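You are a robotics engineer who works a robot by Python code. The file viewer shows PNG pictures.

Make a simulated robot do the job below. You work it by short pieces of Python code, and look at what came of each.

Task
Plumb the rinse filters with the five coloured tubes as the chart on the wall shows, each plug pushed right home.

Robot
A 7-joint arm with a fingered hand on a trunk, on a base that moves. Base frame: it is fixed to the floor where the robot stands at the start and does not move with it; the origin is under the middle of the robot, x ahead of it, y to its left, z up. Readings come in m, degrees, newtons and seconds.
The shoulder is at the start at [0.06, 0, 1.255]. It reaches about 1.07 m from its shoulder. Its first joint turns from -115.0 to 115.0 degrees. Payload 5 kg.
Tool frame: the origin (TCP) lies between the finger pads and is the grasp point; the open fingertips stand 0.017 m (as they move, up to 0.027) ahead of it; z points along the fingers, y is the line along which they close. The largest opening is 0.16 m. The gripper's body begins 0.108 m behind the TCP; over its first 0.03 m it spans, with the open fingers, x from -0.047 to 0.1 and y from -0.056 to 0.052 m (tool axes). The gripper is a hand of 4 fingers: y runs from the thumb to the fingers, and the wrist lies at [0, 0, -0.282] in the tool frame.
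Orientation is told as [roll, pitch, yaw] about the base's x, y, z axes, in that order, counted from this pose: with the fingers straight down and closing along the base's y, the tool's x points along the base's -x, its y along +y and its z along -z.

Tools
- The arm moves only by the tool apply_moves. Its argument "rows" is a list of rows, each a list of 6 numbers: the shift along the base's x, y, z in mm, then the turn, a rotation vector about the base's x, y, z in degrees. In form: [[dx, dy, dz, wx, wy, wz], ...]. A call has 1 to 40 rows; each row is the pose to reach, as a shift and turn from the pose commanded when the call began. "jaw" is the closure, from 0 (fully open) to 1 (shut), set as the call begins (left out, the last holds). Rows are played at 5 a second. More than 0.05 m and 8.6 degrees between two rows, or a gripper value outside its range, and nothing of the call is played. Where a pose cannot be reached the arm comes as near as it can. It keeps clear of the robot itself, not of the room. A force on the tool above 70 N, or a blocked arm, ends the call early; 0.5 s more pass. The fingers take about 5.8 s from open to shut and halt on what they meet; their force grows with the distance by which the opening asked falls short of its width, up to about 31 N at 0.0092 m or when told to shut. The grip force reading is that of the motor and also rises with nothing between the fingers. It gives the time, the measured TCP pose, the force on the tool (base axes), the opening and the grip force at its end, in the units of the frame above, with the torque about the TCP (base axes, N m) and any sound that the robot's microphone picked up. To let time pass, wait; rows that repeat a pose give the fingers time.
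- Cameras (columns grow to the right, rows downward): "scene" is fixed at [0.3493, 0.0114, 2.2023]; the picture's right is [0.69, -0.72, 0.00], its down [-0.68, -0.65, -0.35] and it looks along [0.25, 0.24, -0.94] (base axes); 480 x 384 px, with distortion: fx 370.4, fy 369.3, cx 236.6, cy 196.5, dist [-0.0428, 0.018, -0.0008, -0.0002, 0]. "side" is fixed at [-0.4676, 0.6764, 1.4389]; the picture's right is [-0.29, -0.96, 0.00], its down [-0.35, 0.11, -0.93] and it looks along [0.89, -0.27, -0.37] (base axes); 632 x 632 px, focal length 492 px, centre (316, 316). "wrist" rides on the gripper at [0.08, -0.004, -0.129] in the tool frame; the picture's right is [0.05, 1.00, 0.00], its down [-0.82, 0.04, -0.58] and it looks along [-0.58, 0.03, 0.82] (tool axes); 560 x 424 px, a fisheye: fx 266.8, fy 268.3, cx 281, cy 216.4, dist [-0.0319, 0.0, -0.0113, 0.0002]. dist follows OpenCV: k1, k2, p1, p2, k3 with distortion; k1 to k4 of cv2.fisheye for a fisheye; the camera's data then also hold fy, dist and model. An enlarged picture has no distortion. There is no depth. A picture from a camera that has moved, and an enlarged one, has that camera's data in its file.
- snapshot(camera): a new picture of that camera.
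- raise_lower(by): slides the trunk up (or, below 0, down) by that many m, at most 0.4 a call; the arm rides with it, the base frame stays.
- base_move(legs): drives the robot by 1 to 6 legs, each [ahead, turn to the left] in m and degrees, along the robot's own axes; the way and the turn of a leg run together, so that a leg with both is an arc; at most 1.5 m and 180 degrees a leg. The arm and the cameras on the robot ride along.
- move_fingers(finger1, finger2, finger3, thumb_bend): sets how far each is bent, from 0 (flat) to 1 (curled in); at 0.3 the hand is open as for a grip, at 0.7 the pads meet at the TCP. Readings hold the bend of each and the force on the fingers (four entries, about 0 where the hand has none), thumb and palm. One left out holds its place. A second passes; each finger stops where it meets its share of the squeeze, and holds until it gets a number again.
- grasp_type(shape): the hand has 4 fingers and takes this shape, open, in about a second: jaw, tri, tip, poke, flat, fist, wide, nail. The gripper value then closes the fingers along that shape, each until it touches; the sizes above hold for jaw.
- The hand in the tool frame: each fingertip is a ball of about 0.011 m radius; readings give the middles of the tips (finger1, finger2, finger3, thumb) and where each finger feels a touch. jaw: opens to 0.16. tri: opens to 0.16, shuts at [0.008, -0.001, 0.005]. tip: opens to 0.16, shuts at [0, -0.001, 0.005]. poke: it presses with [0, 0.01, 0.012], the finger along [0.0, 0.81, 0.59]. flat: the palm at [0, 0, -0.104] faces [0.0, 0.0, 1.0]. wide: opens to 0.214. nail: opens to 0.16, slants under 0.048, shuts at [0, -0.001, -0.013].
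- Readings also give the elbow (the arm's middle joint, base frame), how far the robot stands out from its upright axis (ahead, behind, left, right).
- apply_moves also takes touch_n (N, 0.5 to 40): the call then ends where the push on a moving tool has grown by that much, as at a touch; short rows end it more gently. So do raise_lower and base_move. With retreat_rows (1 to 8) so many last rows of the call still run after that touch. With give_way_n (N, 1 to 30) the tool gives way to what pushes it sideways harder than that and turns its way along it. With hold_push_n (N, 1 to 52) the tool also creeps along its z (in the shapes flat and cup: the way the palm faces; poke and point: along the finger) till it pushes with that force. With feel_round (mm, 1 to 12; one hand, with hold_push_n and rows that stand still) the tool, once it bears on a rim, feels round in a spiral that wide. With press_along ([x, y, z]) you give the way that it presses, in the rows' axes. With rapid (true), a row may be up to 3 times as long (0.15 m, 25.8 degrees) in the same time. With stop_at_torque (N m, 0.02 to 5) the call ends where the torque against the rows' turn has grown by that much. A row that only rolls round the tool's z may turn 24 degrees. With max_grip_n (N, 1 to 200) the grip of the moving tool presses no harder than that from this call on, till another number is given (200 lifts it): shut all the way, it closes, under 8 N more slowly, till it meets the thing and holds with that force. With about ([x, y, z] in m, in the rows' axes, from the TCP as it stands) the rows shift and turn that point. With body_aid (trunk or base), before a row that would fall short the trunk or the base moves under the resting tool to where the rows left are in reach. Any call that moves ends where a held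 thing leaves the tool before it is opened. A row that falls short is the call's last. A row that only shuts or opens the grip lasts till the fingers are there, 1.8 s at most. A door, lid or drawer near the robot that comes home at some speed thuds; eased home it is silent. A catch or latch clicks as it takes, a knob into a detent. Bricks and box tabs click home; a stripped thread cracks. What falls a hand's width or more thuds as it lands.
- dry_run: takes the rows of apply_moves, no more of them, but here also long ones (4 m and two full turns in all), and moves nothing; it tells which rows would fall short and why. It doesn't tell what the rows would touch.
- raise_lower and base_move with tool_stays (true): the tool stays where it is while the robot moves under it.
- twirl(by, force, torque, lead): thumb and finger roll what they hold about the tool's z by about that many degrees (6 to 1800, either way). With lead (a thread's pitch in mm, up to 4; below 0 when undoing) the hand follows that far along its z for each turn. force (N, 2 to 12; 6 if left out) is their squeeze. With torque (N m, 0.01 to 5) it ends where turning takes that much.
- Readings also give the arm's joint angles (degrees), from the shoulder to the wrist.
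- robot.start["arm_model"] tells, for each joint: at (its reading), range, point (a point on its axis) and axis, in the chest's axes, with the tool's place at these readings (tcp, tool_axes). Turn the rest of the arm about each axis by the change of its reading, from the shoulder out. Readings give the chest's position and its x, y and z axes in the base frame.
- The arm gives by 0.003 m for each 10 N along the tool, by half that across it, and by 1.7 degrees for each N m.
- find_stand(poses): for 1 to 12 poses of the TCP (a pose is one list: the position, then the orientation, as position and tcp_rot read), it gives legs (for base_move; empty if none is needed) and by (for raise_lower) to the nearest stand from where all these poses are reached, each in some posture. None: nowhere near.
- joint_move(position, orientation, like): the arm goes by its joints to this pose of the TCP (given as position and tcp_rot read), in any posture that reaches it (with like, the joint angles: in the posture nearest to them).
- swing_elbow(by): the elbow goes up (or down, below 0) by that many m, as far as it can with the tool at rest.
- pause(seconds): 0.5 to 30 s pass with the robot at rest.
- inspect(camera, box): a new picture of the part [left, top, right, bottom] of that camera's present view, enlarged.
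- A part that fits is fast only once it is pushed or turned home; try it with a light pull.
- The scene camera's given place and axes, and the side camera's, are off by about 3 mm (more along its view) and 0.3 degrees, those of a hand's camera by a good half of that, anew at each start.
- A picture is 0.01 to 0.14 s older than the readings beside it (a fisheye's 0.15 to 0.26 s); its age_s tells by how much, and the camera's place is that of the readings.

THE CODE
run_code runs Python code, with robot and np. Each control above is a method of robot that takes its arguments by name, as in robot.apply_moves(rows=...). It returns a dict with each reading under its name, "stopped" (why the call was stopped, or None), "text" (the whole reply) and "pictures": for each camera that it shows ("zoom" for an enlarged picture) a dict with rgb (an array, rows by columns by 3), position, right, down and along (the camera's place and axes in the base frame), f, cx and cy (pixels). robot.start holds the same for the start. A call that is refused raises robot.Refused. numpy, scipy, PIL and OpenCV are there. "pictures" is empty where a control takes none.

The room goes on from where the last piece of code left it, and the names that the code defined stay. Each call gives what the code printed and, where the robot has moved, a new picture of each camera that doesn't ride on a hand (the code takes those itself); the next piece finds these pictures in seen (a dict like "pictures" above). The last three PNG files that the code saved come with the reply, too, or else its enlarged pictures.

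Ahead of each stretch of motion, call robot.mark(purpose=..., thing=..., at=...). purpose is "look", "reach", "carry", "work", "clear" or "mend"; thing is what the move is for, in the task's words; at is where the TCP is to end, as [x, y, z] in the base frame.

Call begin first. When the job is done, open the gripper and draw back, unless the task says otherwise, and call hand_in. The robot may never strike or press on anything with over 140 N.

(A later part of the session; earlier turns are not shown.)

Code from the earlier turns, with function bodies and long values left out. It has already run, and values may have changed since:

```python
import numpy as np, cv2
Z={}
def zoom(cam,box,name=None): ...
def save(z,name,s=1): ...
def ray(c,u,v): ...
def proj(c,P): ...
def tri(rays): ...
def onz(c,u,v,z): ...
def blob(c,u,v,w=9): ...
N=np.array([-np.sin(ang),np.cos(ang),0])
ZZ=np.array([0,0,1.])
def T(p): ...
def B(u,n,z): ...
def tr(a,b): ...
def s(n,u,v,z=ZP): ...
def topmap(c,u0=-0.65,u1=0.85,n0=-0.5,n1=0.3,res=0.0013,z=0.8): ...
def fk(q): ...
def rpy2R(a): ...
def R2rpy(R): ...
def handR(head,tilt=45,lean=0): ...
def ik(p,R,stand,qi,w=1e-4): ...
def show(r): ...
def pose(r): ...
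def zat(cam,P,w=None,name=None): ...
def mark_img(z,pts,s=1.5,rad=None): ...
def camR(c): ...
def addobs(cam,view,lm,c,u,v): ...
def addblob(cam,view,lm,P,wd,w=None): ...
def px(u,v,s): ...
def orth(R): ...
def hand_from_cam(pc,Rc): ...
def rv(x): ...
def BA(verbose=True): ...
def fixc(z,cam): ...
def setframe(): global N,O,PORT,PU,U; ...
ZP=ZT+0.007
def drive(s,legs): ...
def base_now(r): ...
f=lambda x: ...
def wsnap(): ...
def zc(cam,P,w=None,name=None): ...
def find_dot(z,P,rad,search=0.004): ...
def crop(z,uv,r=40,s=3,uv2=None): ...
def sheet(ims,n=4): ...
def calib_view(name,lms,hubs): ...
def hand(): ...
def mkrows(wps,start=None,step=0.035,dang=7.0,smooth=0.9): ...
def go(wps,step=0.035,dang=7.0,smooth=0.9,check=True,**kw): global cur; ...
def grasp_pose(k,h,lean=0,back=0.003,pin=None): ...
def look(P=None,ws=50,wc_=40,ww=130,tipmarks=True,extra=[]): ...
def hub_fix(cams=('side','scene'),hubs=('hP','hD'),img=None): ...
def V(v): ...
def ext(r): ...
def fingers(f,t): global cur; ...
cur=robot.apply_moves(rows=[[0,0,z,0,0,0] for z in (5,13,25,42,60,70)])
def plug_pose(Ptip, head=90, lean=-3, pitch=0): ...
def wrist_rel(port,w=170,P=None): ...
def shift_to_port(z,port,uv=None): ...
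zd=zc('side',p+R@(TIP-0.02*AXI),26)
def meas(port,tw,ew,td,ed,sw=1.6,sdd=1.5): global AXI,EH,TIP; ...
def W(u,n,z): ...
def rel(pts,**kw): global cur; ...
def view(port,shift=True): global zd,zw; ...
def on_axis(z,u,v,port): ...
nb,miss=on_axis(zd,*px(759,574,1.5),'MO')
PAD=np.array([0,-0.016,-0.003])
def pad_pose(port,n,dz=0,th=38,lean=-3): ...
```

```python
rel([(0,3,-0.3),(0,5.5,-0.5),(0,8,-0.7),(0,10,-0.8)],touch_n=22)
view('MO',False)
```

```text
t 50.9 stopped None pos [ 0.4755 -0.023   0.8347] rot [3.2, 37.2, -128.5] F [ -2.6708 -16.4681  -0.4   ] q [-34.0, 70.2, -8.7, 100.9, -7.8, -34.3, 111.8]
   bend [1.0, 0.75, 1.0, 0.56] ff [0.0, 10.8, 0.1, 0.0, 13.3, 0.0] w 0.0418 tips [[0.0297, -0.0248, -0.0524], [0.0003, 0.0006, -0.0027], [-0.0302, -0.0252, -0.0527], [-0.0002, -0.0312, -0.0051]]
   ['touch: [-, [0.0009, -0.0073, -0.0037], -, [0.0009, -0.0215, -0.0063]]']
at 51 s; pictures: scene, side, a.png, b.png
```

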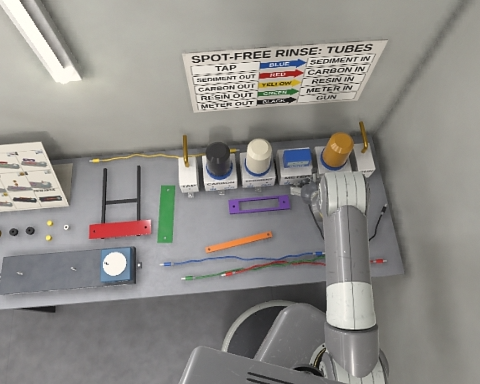

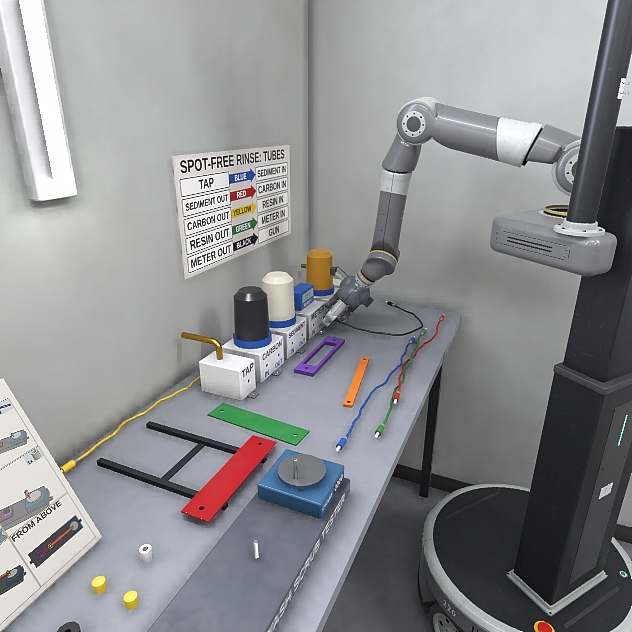

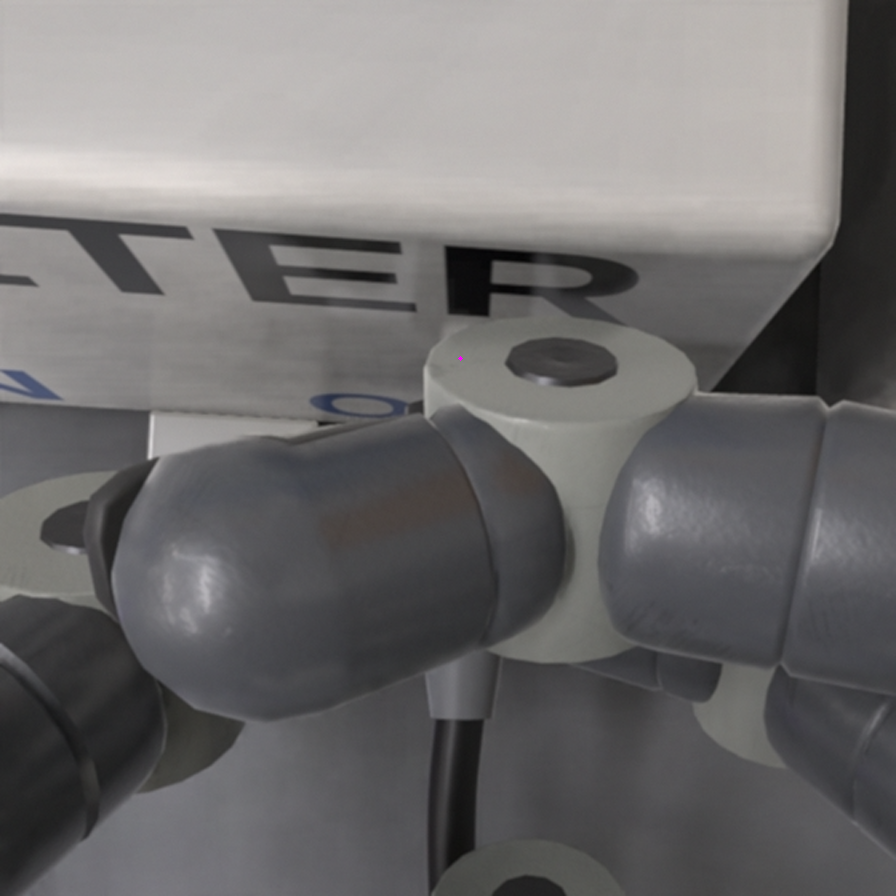

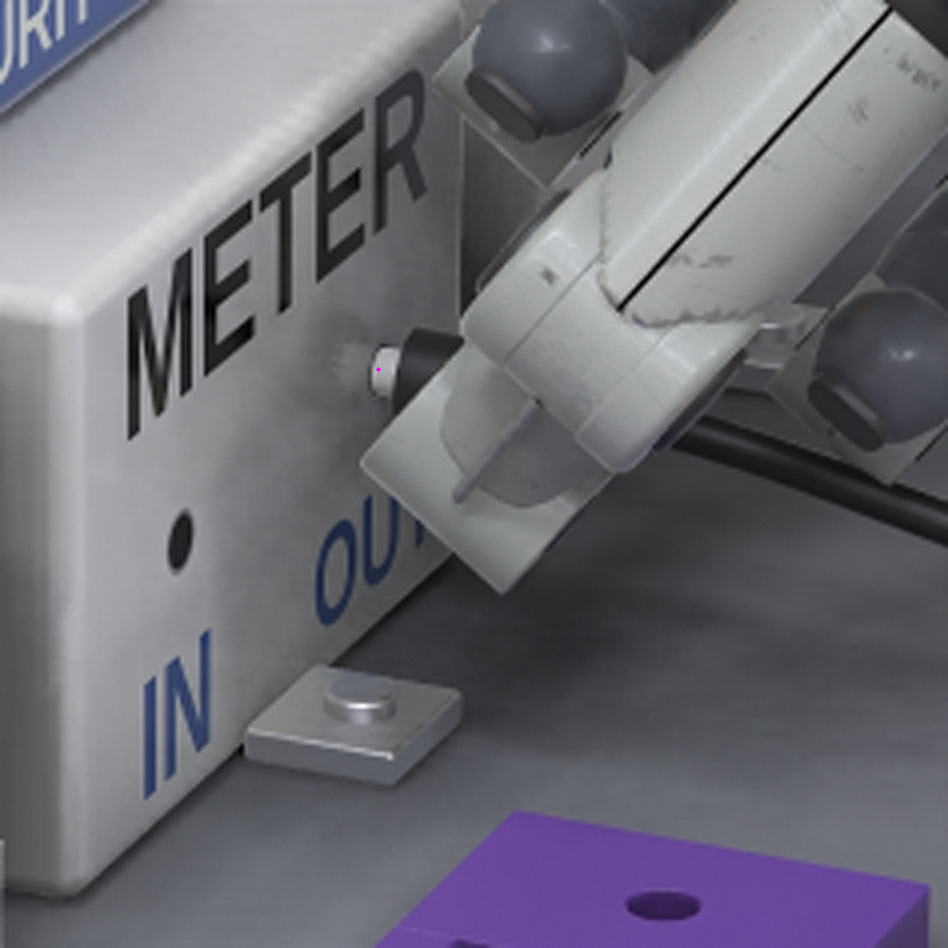

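```python
rel([(0,2,0),(0,4,0),(0,6,0),(0,7,0)])
view('MO',False)
```

```text
t 52.1 stopped None pos [ 0.4746 -0.0142  0.8323] rot [3.2, 37.4, -128.5] F [ -2.2361 -12.3875  -3.1   ] q [-33.8, 70.6, -8.4, 99.4, -8.1, -33.3, 111.6]
   bend [1.0, 0.76, 1.0, 0.55] ff [2.8, 8.4, 0.0, 0.0, 11.9, 0.0] w 0.0425 tips [[0.0297, -0.0248, -0.0524], [-0.0002, -0.001, -0.0028], [-0.0299, -0.0266, -0.0534], [-0.0002, -0.0312, -0.0051]]
   ['touch: [[0.0398, -0.005, -0.03], [0.0017, -0.0074, -0.0047], -, [0.0007, -0.0222, -0.0051]]']
at 52 s; pictures: scene, side, a.png, b.png
```

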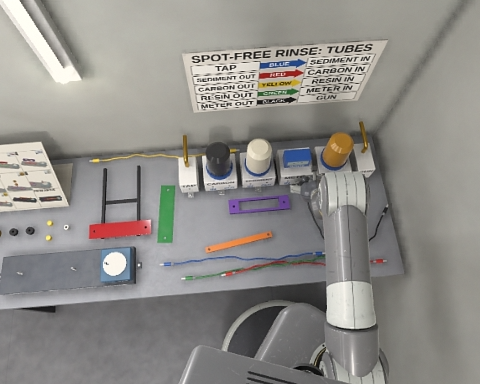

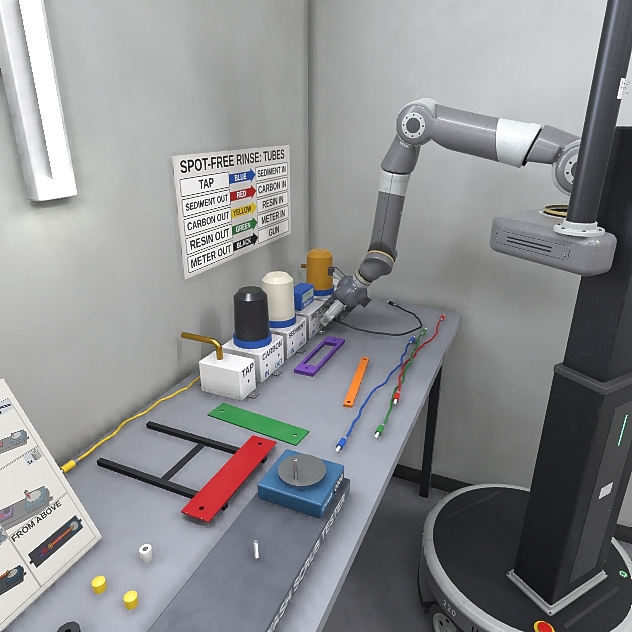

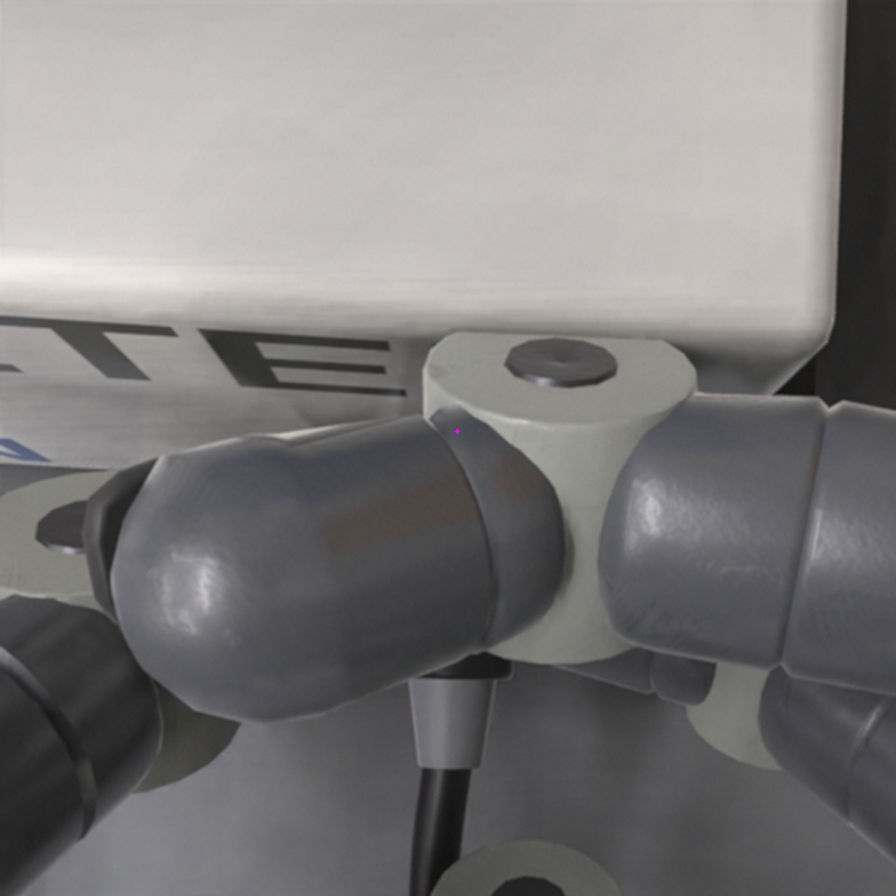

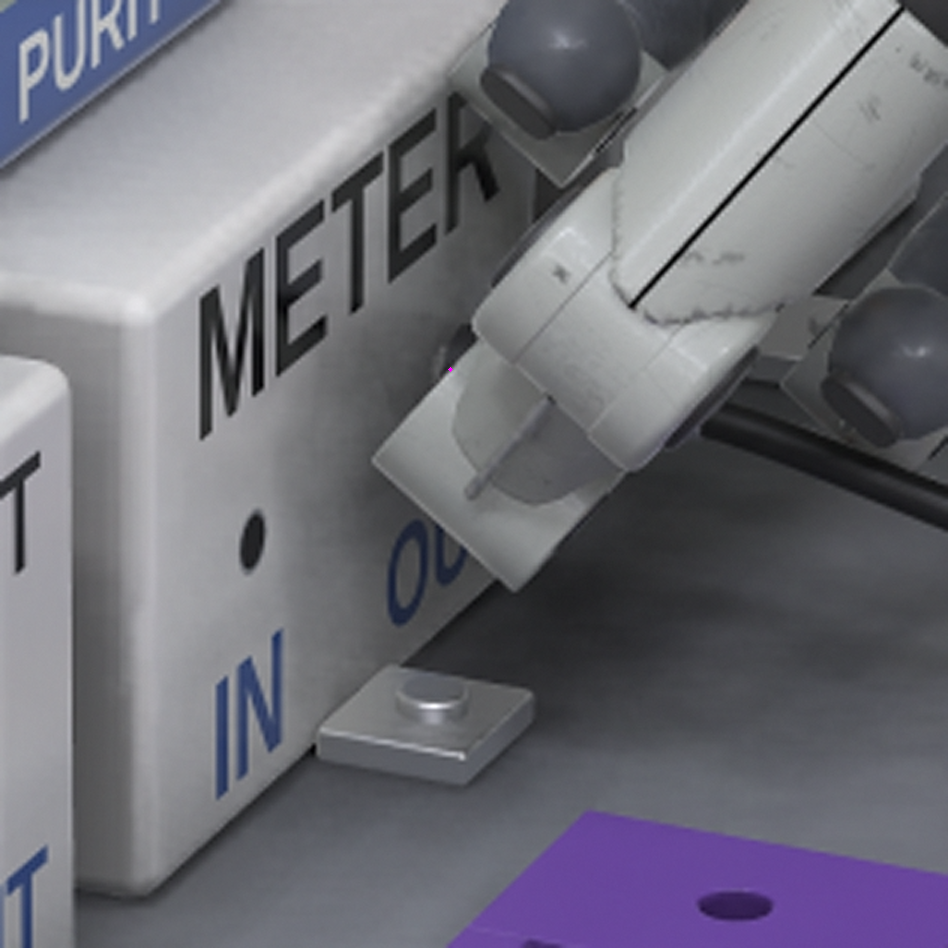

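```python
rel([(0,-3,-0.3),(0,-6,-0.5),(0,-8.5,-0.5)])
view('MO',False)
```

```text
t 53.3 stopped None pos [ 0.4741 -0.0151  0.8349] rot [3.5, 37.5, -128.7] F [-0.5332  2.4486 -2.6   ] q [-34.0, 70.4, -8.5, 100.0, -7.3, -33.9, 111.4]
   bend [1.0, 0.76, 1.0, 0.56] ff [0.0, 9.8, 0.1, 0.1, 10.4, 0.0] w 0.043 tips [[0.0297, -0.0248, -0.0524], [-0.0002, -0.001, -0.0028], [-0.0299, -0.0245, -0.053], [0.0002, -0.0322, -0.0038]]
   ['touch: [-, [0.0002, -0.0084, -0.0056], -, [0.0008, -0.0215, -0.0052]]']
at 53 s; pictures: scene, side, a.png, b.png
```

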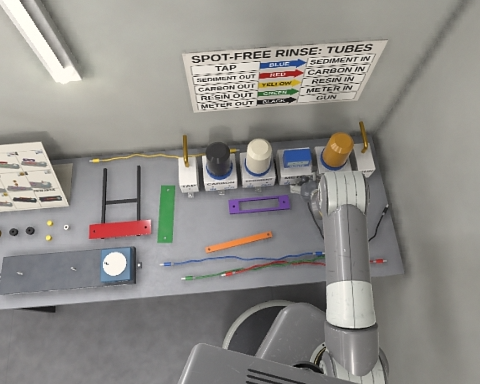

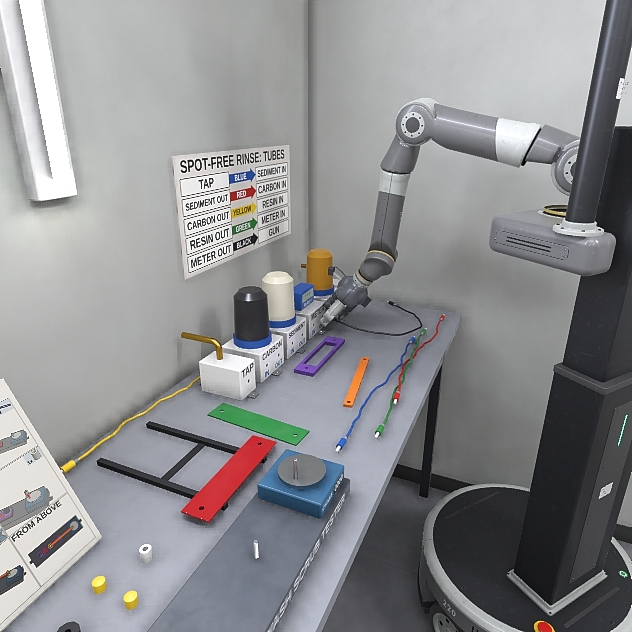

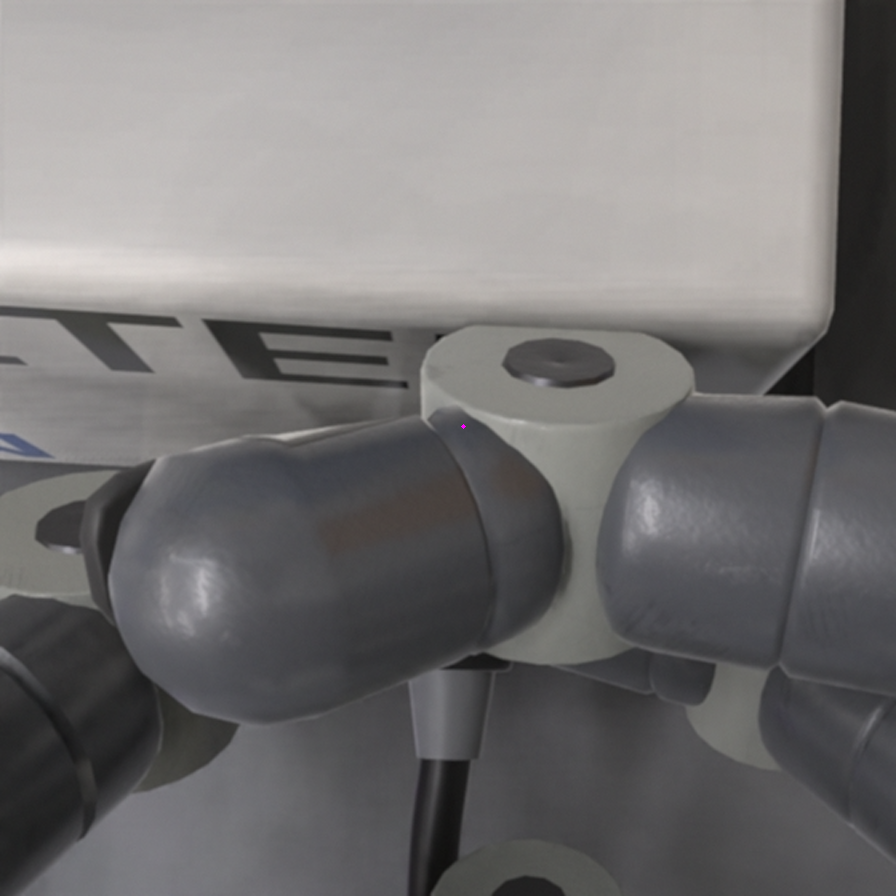

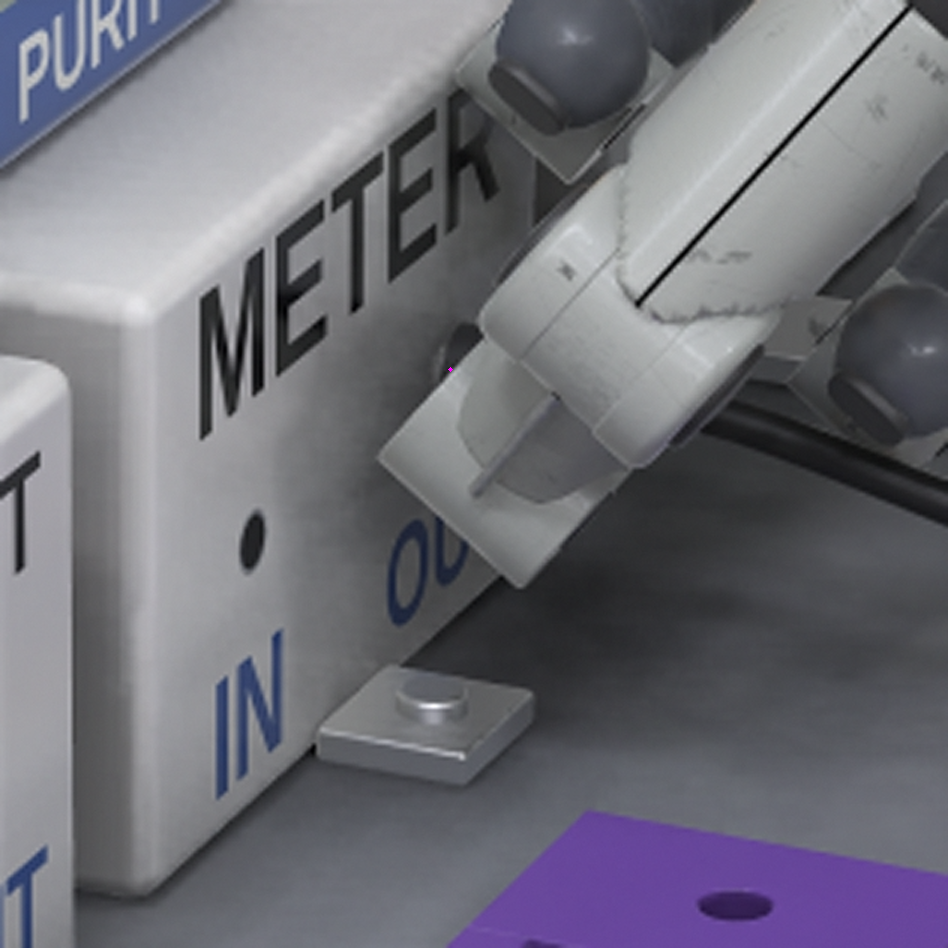

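```python
robot.mark(purpose='clear',thing='black tube plug',at=B(0.50,-0.08,0.90).tolist())
fingers(0.725,0.49)
p,R=hand()
go([(p+W(0,-0.012,0.022),R),(p+W(0.02,-0.06,0.07),R)],step=0.02,check=False)
def plug_model(Ptip,ax):
    a=np.cross(ax,ZZ);a/=np.linalg.norm(a);b=np.cross(ax,a);t=np.linspace(0,2*np.pi,40)[:,None]
    return [Ptip-ax*s+r*(np.cos(t)*a+np.sin(t)*b) for s,r in [(0,0.003),(0.016,0.007),(0.0422,0.007),(0.0527,0.0037)]]
def draw_model(z,Ptip,ax,s=1.5,im=None,sel=(0,1,2,3)):
    if im is None: im=mark_img(z,[],s)
    for i,c in enumerate(plug_model(Ptip,ax)):
        if i not in sel: continue
        for u,v in ((proj(z,c)+.5)*s-.5)[::2]: cv2.circle(im,(int(round(u)),int(round(v))),1,(255,0,255),-1)
    return im
zd=zc('side',PORT['MO']-0.015*N,26);save(draw_model(zd,PORT['MO']+0.016*N,N,sel=(1,2,3)),'a')
save(mark_img(zc('scene',B(0.72,-0.2,0.81),100,'t1'),[],2),'b')
save(mark_img(zc('side',B(0.62,-0.2,0.81),125,'t2'),[],1.5),'c')
```

```text
t 54.3 stopped None pos [ 0.4748 -0.0172  0.8354] rot [3.4, 37.5, -128.8] F [ 0.3624 -0.8767 -0.1   ] q [-33.9, 70.3, -8.4, 100.4, -7.3, -34.2, 111.5]
   bend [1.0, 0.72, 1.0, 0.43] ff [0.0, 0.0, 0.1, 0.1, 0.1, 0.1] w 0.0474 tips [[0.0297, -0.0248, -0.0524], [-0.0003, 0.0054, 0.0041], [-0.0299, -0.0245, -0.053], [0.0005, -0.044, -0.0023]]
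   ['mean force: [0.69, 0.4, -0.14]']
   gf 0.0
t 56.1 stopped None pos [ 0.4913 -0.0754  0.906 ] rot [3.4, 37.5, -128.8] F [-0.025   0.6398  0.5   ] q [-31.4, 58.1, -9.3, 116.3, -9.2, -39.2, 111.3]
   bend [1.0, 0.72, 1.0, 0.44] ff [0.1, 0.0, 0.0, 0.1, 0.0, 0.1] w 0.0473 tips [[0.0297, -0.0248, -0.0524], [-0.0003, 0.0054, 0.0041], [-0.0299, -0.0245, -0.053], [0.0003, -0.0424, -0.0023]]
   ["joints allow a turn about the tool's z of: [180.0, -200.0]"]
at 56 s; pictures: scene, side, a.png, b.png, c.png
```

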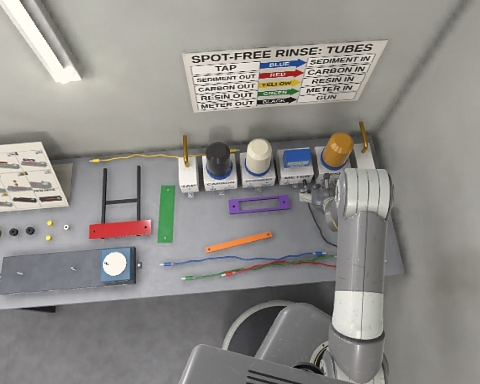

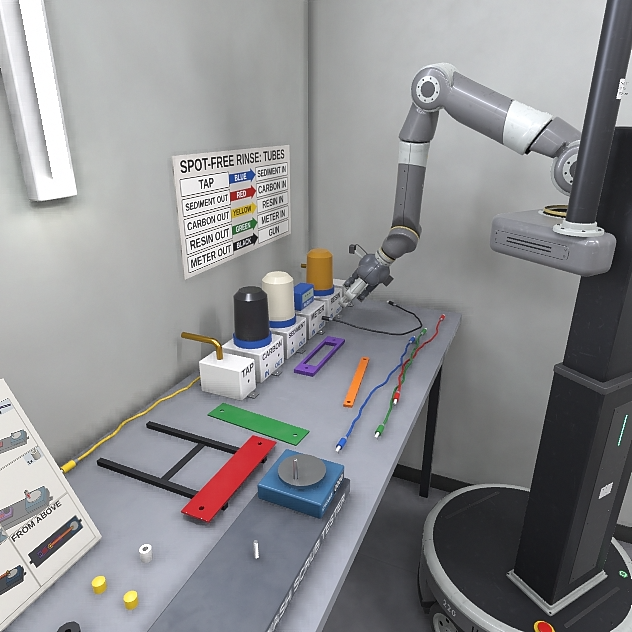

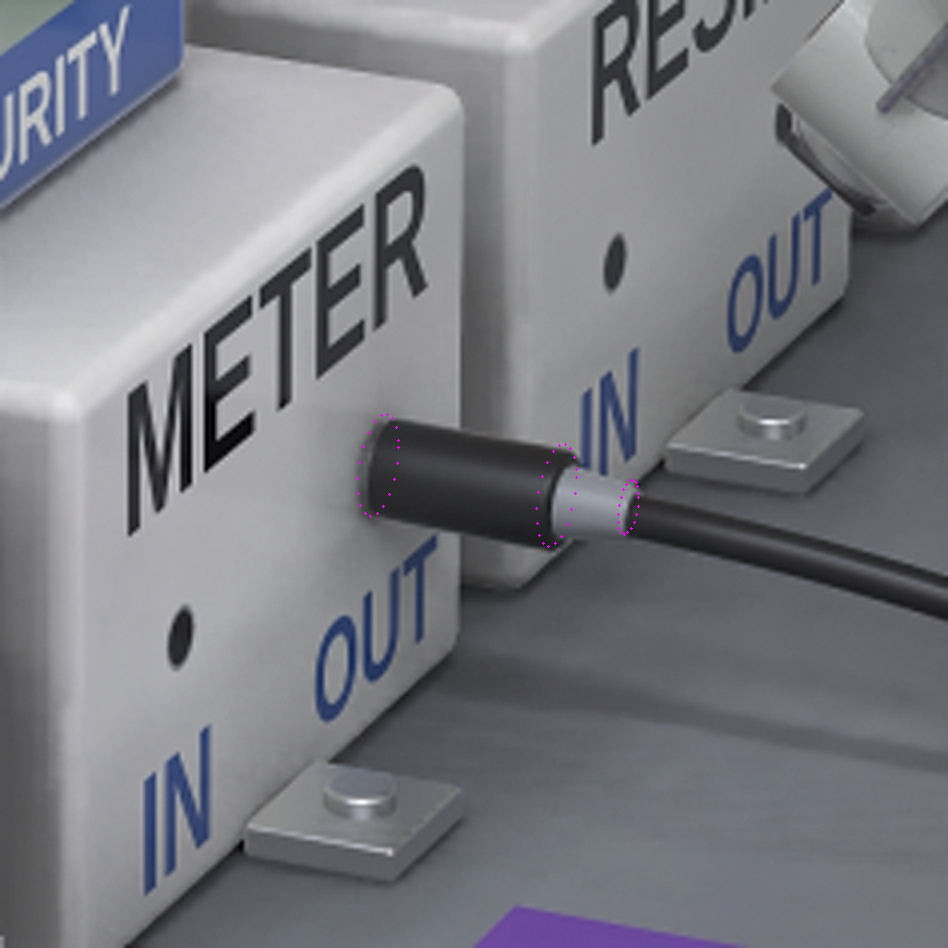

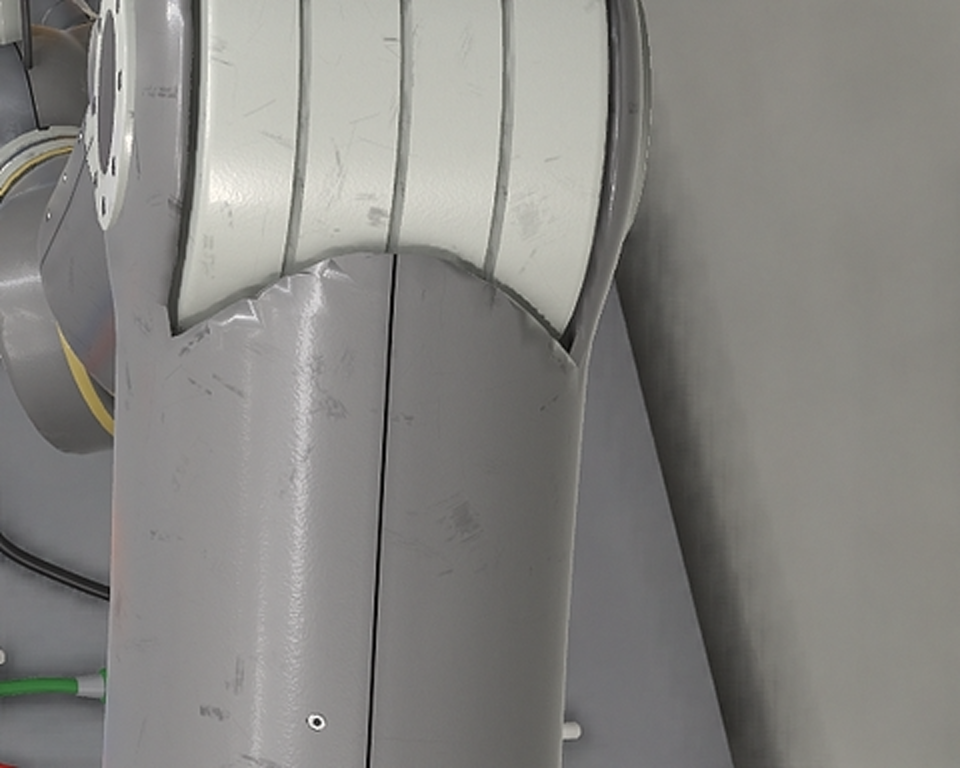

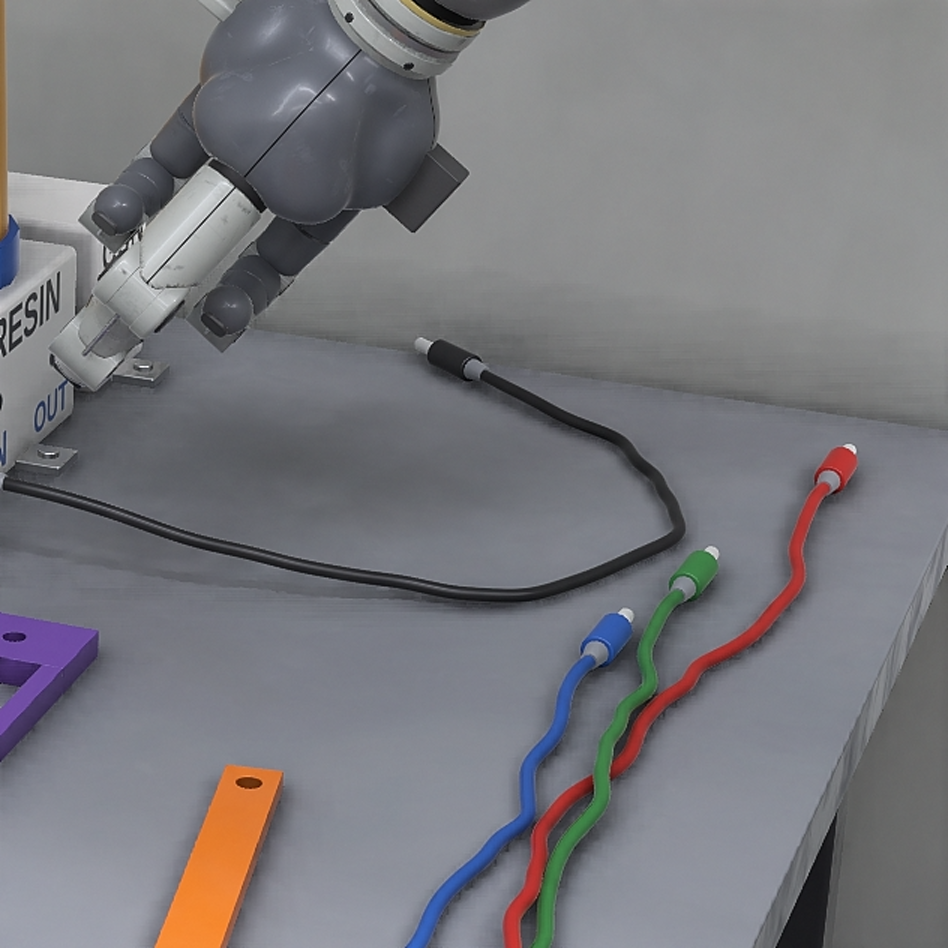

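```python
z=zc('wrist',PORT['MO']-0.015*N,60,'t3');save(draw_model(z,PORT['MO']+0.016*N,N,1.6,sel=(1,2,3)),'a')
z=zc('scene',PORT['MO']-0.015*N,26);save(draw_model(z,PORT['MO']+0.016*N,N,2,sel=(1,2,3)),'b')
print(T(onz(Z['t2'],*px(417,342,1.5),ZP)),T(onz(Z['t2'],*px(483,375,1.5),ZP)))
save(mark_img(zc('side',B(0.76,-0.135,ZP),26,'t4'),[],1.5),'c')
```

```text
[ 0.7862 -0.1248  0.8065] [ 0.7542 -0.1671  0.8065]
at 56 s; pictures: a.png, b.png, c.png
```

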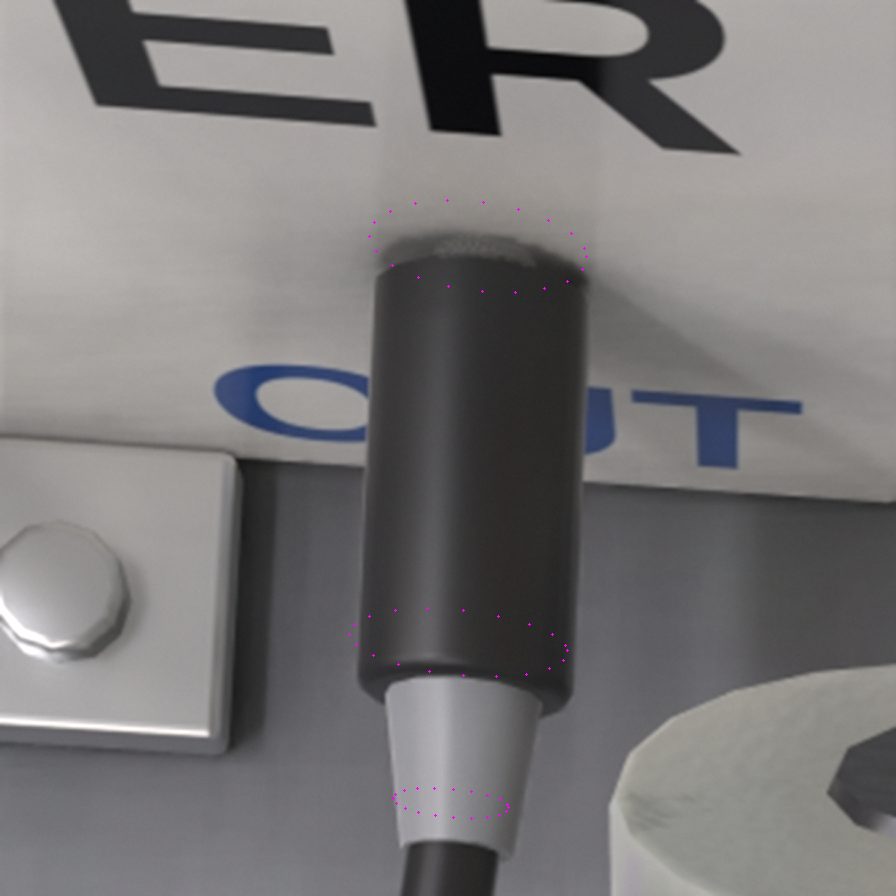

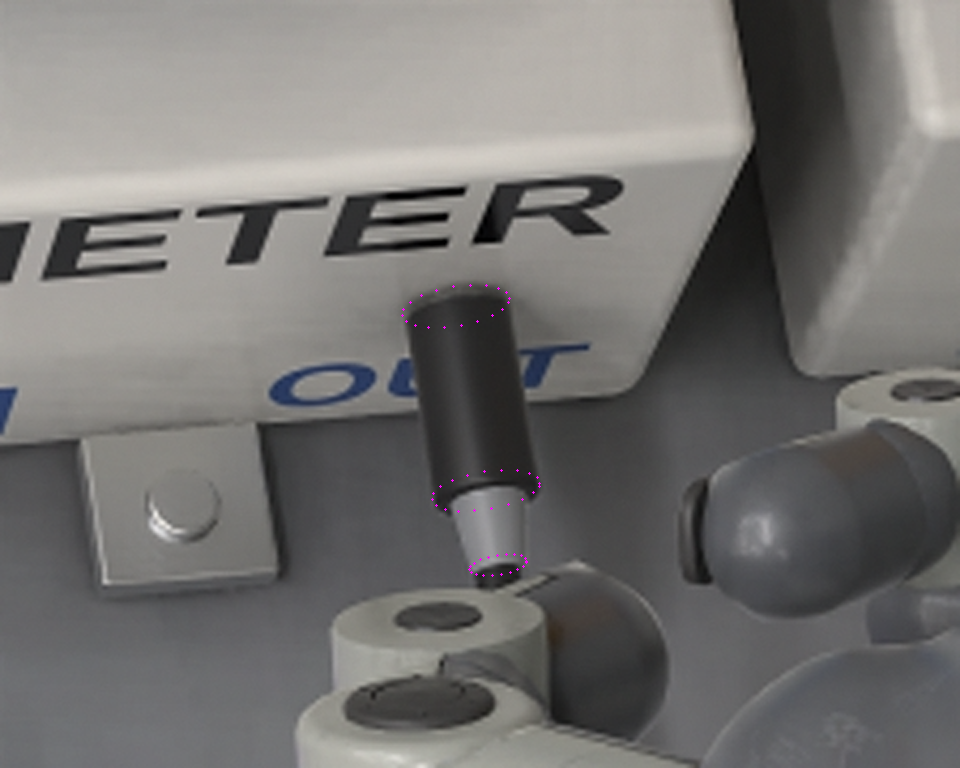

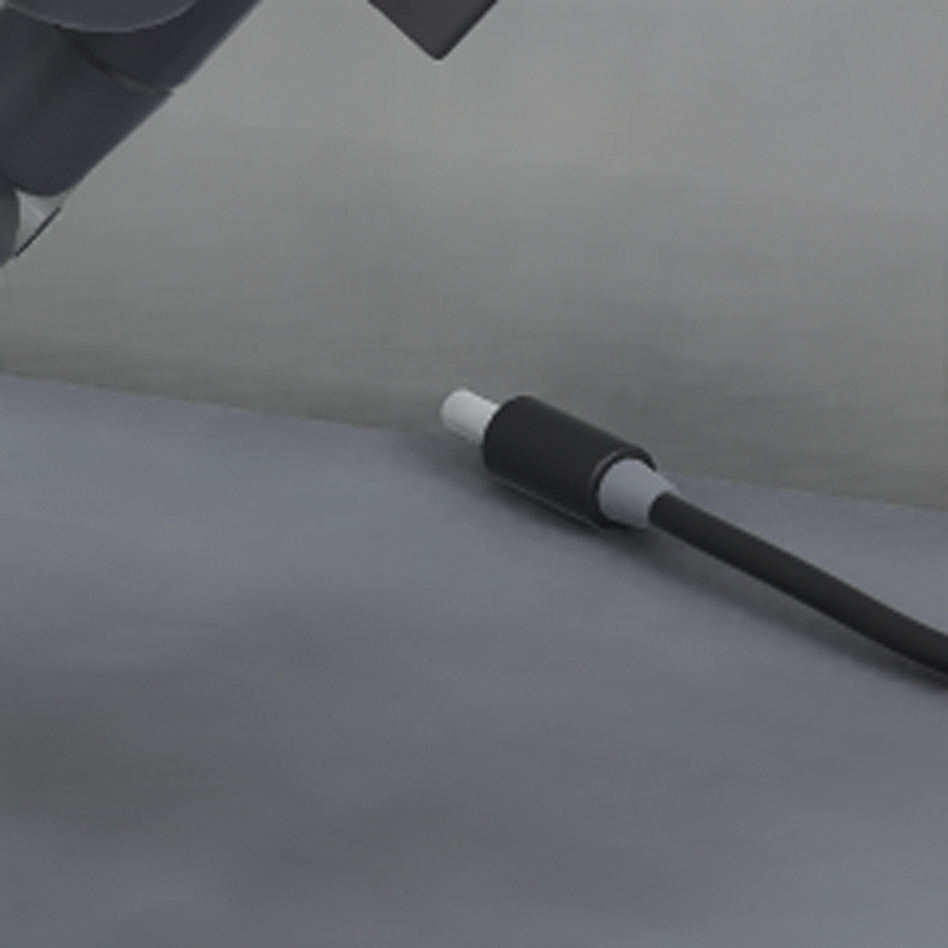

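```python
tp=np.array([T(onz(Z['t2'],*px(*q,1.5),0.8035)) for q in [(560,415),(620,437),(660,480),(682,530),(640,557),(530,595)]]);print(tp)
LEAN=6.5;TH=36
PIN=np.array([0,-0.0257,-0.0055])
def gp(u,n,head,h=0.0,lean=None,th=None):
    R=handR(head,TH if th is None else th,LEAN if lean is None else lean)
    return B(u,n,0.8128+h)-R@PIN,R
HP=np.array([[0.03,0.0366,-0.047],[0.03,-0.004,-0.0365],[0.03,0.04,-0.1],[-0.03,0.0366,-0.047],[0,0.045,-0.048],[0.035,0.04,-0.12],[0.088,0.0,-0.13],[0,-0.072,-0.058],[0,-0.066,-0.016]])
for q in [gp(0.724,-0.198,48),gp(0.715,-0.16,65),gp(0.708,-0.11,76)]:
    t=T(q[0]+HP@q[1].T);print(t[:,0].max()+0.012)
```

```text
[[ 0.7246 -0.2128  0.8035]
 [ 0.7082 -0.2454  0.8035]
 [ 0.6632 -0.2746  0.8035]
 [ 0.6095 -0.2966  0.8035]
 [ 0.5723 -0.2868  0.8035]
 [ 0.5133 -0.254   0.8035]]
0.7862262159595715
0.7883019797153371
0.7863416192426393
at 56 s; pictures: none, as the robot has not moved
```

```python
robot.mark(purpose='reach',thing='second black tube plug',at=gp(0.712,-0.11,76)[0].tolist())
fingers(0.79,0.44)
go([gp(0.66,-0.185,58,0.075),gp(0.72,-0.208,50,0.04),(*gp(0.726,-0.208,50,0.014),1.6)])
p,R=hand()
def dots(p,R): return [p+R@np.array(t) for t in cur['fingertips']][1::2]
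tb=[B(0.7542,-0.1671,0.8065)]+[B(*q) for q in tp]
save(mark_img(zc('side',p+R@PIN,60,'ld'),dots(p,R),1.5),'a')
save(mark_img(fixc(wsnap(),'wrist'),dots(p,R)+tb+[PORT['GUN'],B(0.7862,-0.1248,ZP)],2),'b')
```

```text
t 57.0 stopped None pos [ 0.4913 -0.075   0.9059] rot [3.4, 37.5, -128.8] F [-0.3422  1.1588 -0.2   ] q [-31.4, 58.1, -9.3, 116.2, -9.2, -39.1, 111.3]
   bend [1.0, 0.79, 1.0, 0.4] ff [0.0, 0.0, 0.1, 0.1, 0.0, 0.0] w 0.0523 tips [[0.0297, -0.0248, -0.0524], [-0.0002, -0.0069, -0.0078], [-0.0299, -0.0245, -0.053], [-0.0003, -0.0531, 0.0]]
   ['mean force: [0.17, -0.24, -0.31]']
   gf 0.1
dry: 12 every row is in reach
fingertips at the last pose, as now bent (base frame): [[1.018, -0.119, 0.881], [1.022, -0.13, 0.826], [0.969, -0.123, 0.846], [1.019, -0.084, 0.824]]
t 59.9 stopped None pos [ 0.7485 -0.2224  0.8175] rot [-8.2, 35.8, -175.5] F [-0.544   0.3226 -1.    ] q [-3.9, 70.8, -10.7, 110.7, -6.0, -46.4, 128.9]
   bend [1.0, 0.79, 1.0, 0.4] ff [0.1, 0.0, 0.0, 0.0, 0.0, 0.1] w 0.0524 tips [[0.0297, -0.0248, -0.0524], [-0.0004, -0.0083, -0.0082], [-0.0299, -0.0245, -0.053], [-0.0003, -0.0531, 0.0]]
   ["joints allow a turn about the tool's z of: [170.0, -160.0]"]
at 60 s; pictures: scene, side, a.png, b.png
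```

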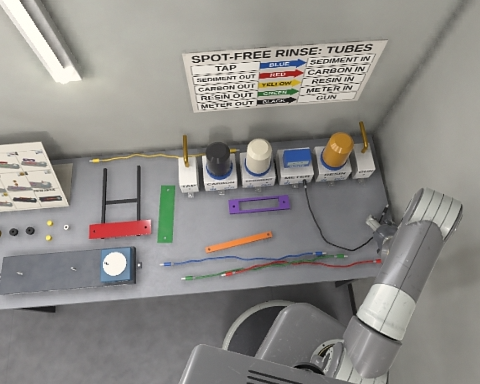

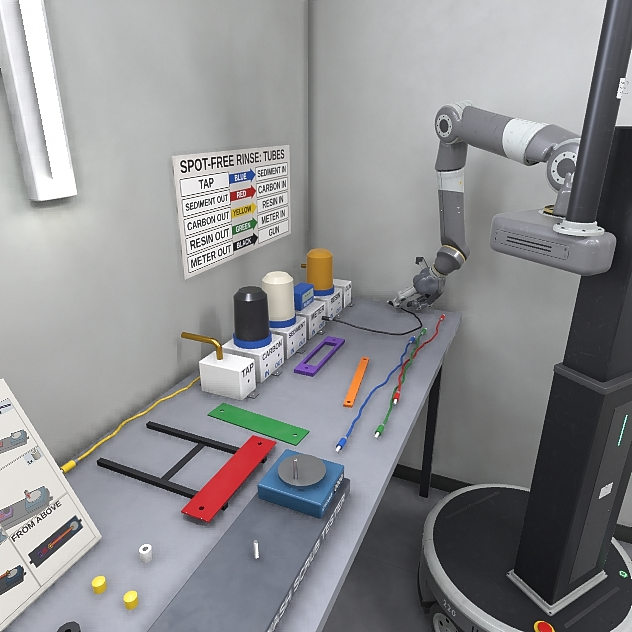

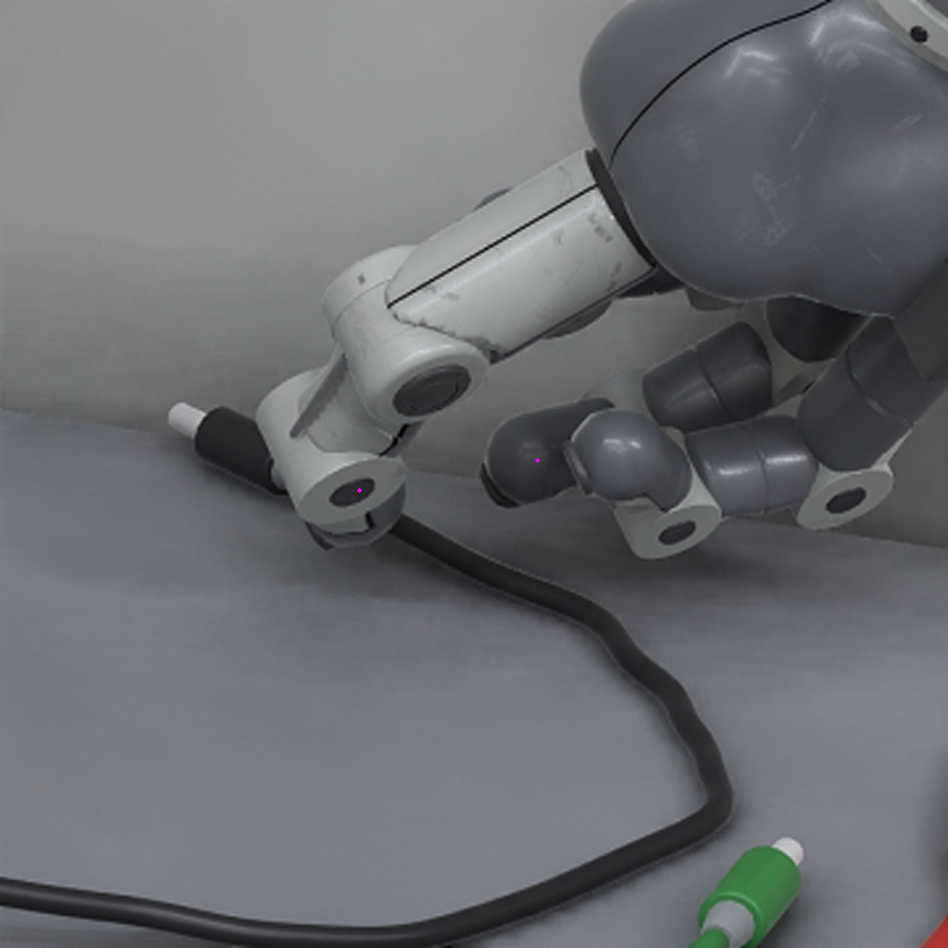

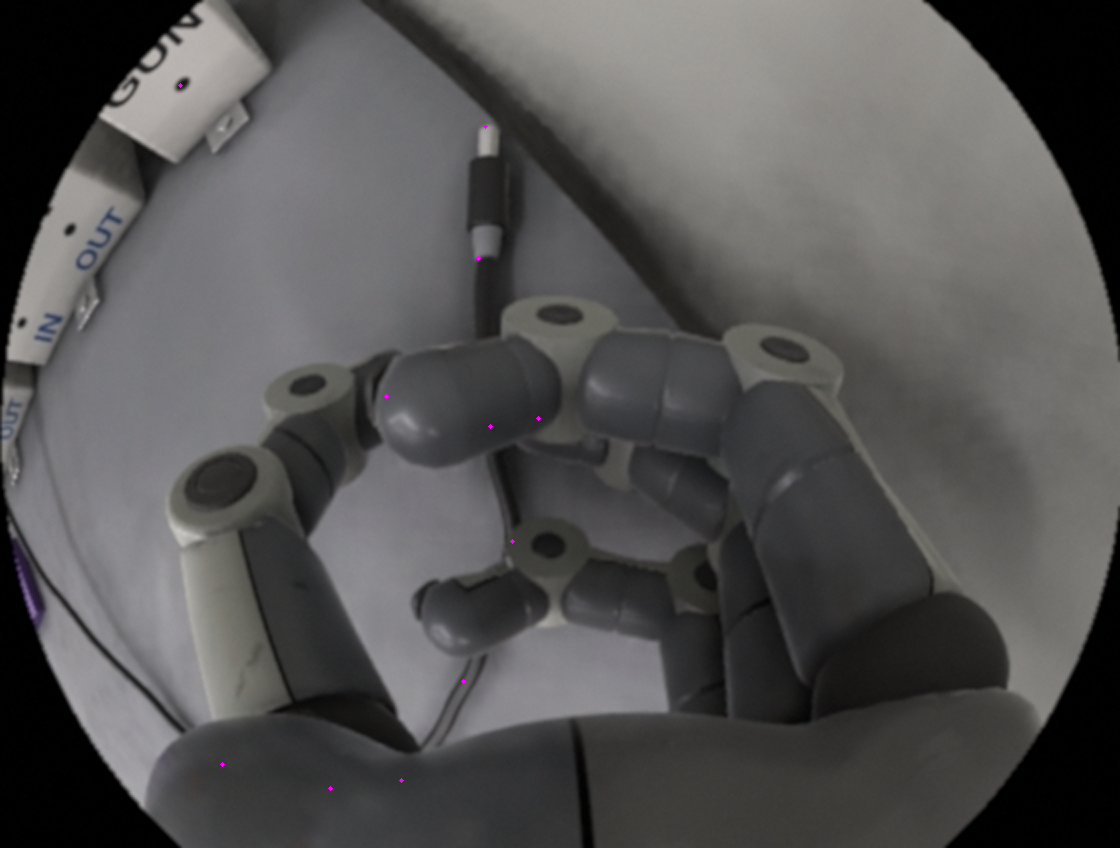

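```python
print('elbow',T(cur['elbow']))
LEAN=9
go([gp(0.726,-0.208,51,0.004),(*gp(0.726,-0.208,51,-0.004),2)],step=0.005,check=False,touch_n=2.0);ext(cur)
p,R=hand();print(T(p+R@PIN));hz=T(p+R@PIN)[2]-0.8128
if cur['stopped'] and hz<0.003:
    go([gp(0.712,-0.19,58,hz+0.0006),gp(0.703,-0.16,68,hz+0.0006),gp(0.708,-0.125,76,hz+0.0008)],step=0.012,dang=4)
p,R=hand()
save(mark_img(zc('side',p+R@PIN,60,'ld'),dots(p,R),1.5),'a')
save(mark_img(zc('wrist',p+R@PIN,220,'lw'),dots(p,R),1.6),'b')
```

```text
elbow [ 0.5868 -0.3515  1.4333]
t 61.4 stopped stopped in row 5: the force on the tool changed by as much as was asked; the commanded pose now lies on the row's line, as far along as the tool got pos [ 0.7484 -0.2208  0.8082] rot [-10.7, 35.3, -176.1] F [ 0.272  -0.1613  0.4   ] q [-1.2, 72.2, -9.3, 109.0, -9.4, -46.8, 130.0]
   bend [1.0, 0.79, 1.0, 0.42] ff [0.1, 0.1, 0.0, 0.0, 0.0, 0.1] w 0.0505 tips [[0.0297, -0.0248, -0.0524], [-0.0004, -0.0083, -0.0082], [-0.0299, -0.0245, -0.053], [-0.0007, -0.053, -0.002]]
   ["joints allow a turn about the tool's z of: [170.0, -160.0]", "stopped in row 5: the force on the tool changed by as much as was asked; the commanded pose now lies on the row's line, as far along as the tool got"]
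   ["stopped in row 5: the force on the tool changed by as much as was asked; the commanded pose now lies on the row's line, as far along as the tool got"]
[ 0.727  -0.2075  0.8157]
dry: 10 every row is in reach
fingertips at the last pose, as now bent (base frame): [[1.063, -0.044, 0.874], [1.069, -0.05, 0.817], [1.02, -0.068, 0.839], [1.046, -0.011, 0.82]]
t 63.8 stopped None pos [ 0.732  -0.1264  0.8081] rot [-11.7, 35.6, -151.5] F [-0.8814  0.5595  0.2   ] q [2.2, 74.6, -5.6, 93.0, -47.5, -38.1, 138.2]
   bend [1.0, 0.79, 1.0, 0.4] ff [0.1, 0.0, 0.0, 0.0, 0.1, 0.0] w 0.0528 tips [[0.0297, -0.0248, -0.0524], [-0.0002, -0.0067, -0.0081], [-0.0299, -0.0245, -0.053], [0.0, -0.0538, 0.0002]]
   ["joints allow a turn about the tool's z of: [220.0, -230.0]"]
at 64 s; pictures: scene, side, a.png, b.png
```

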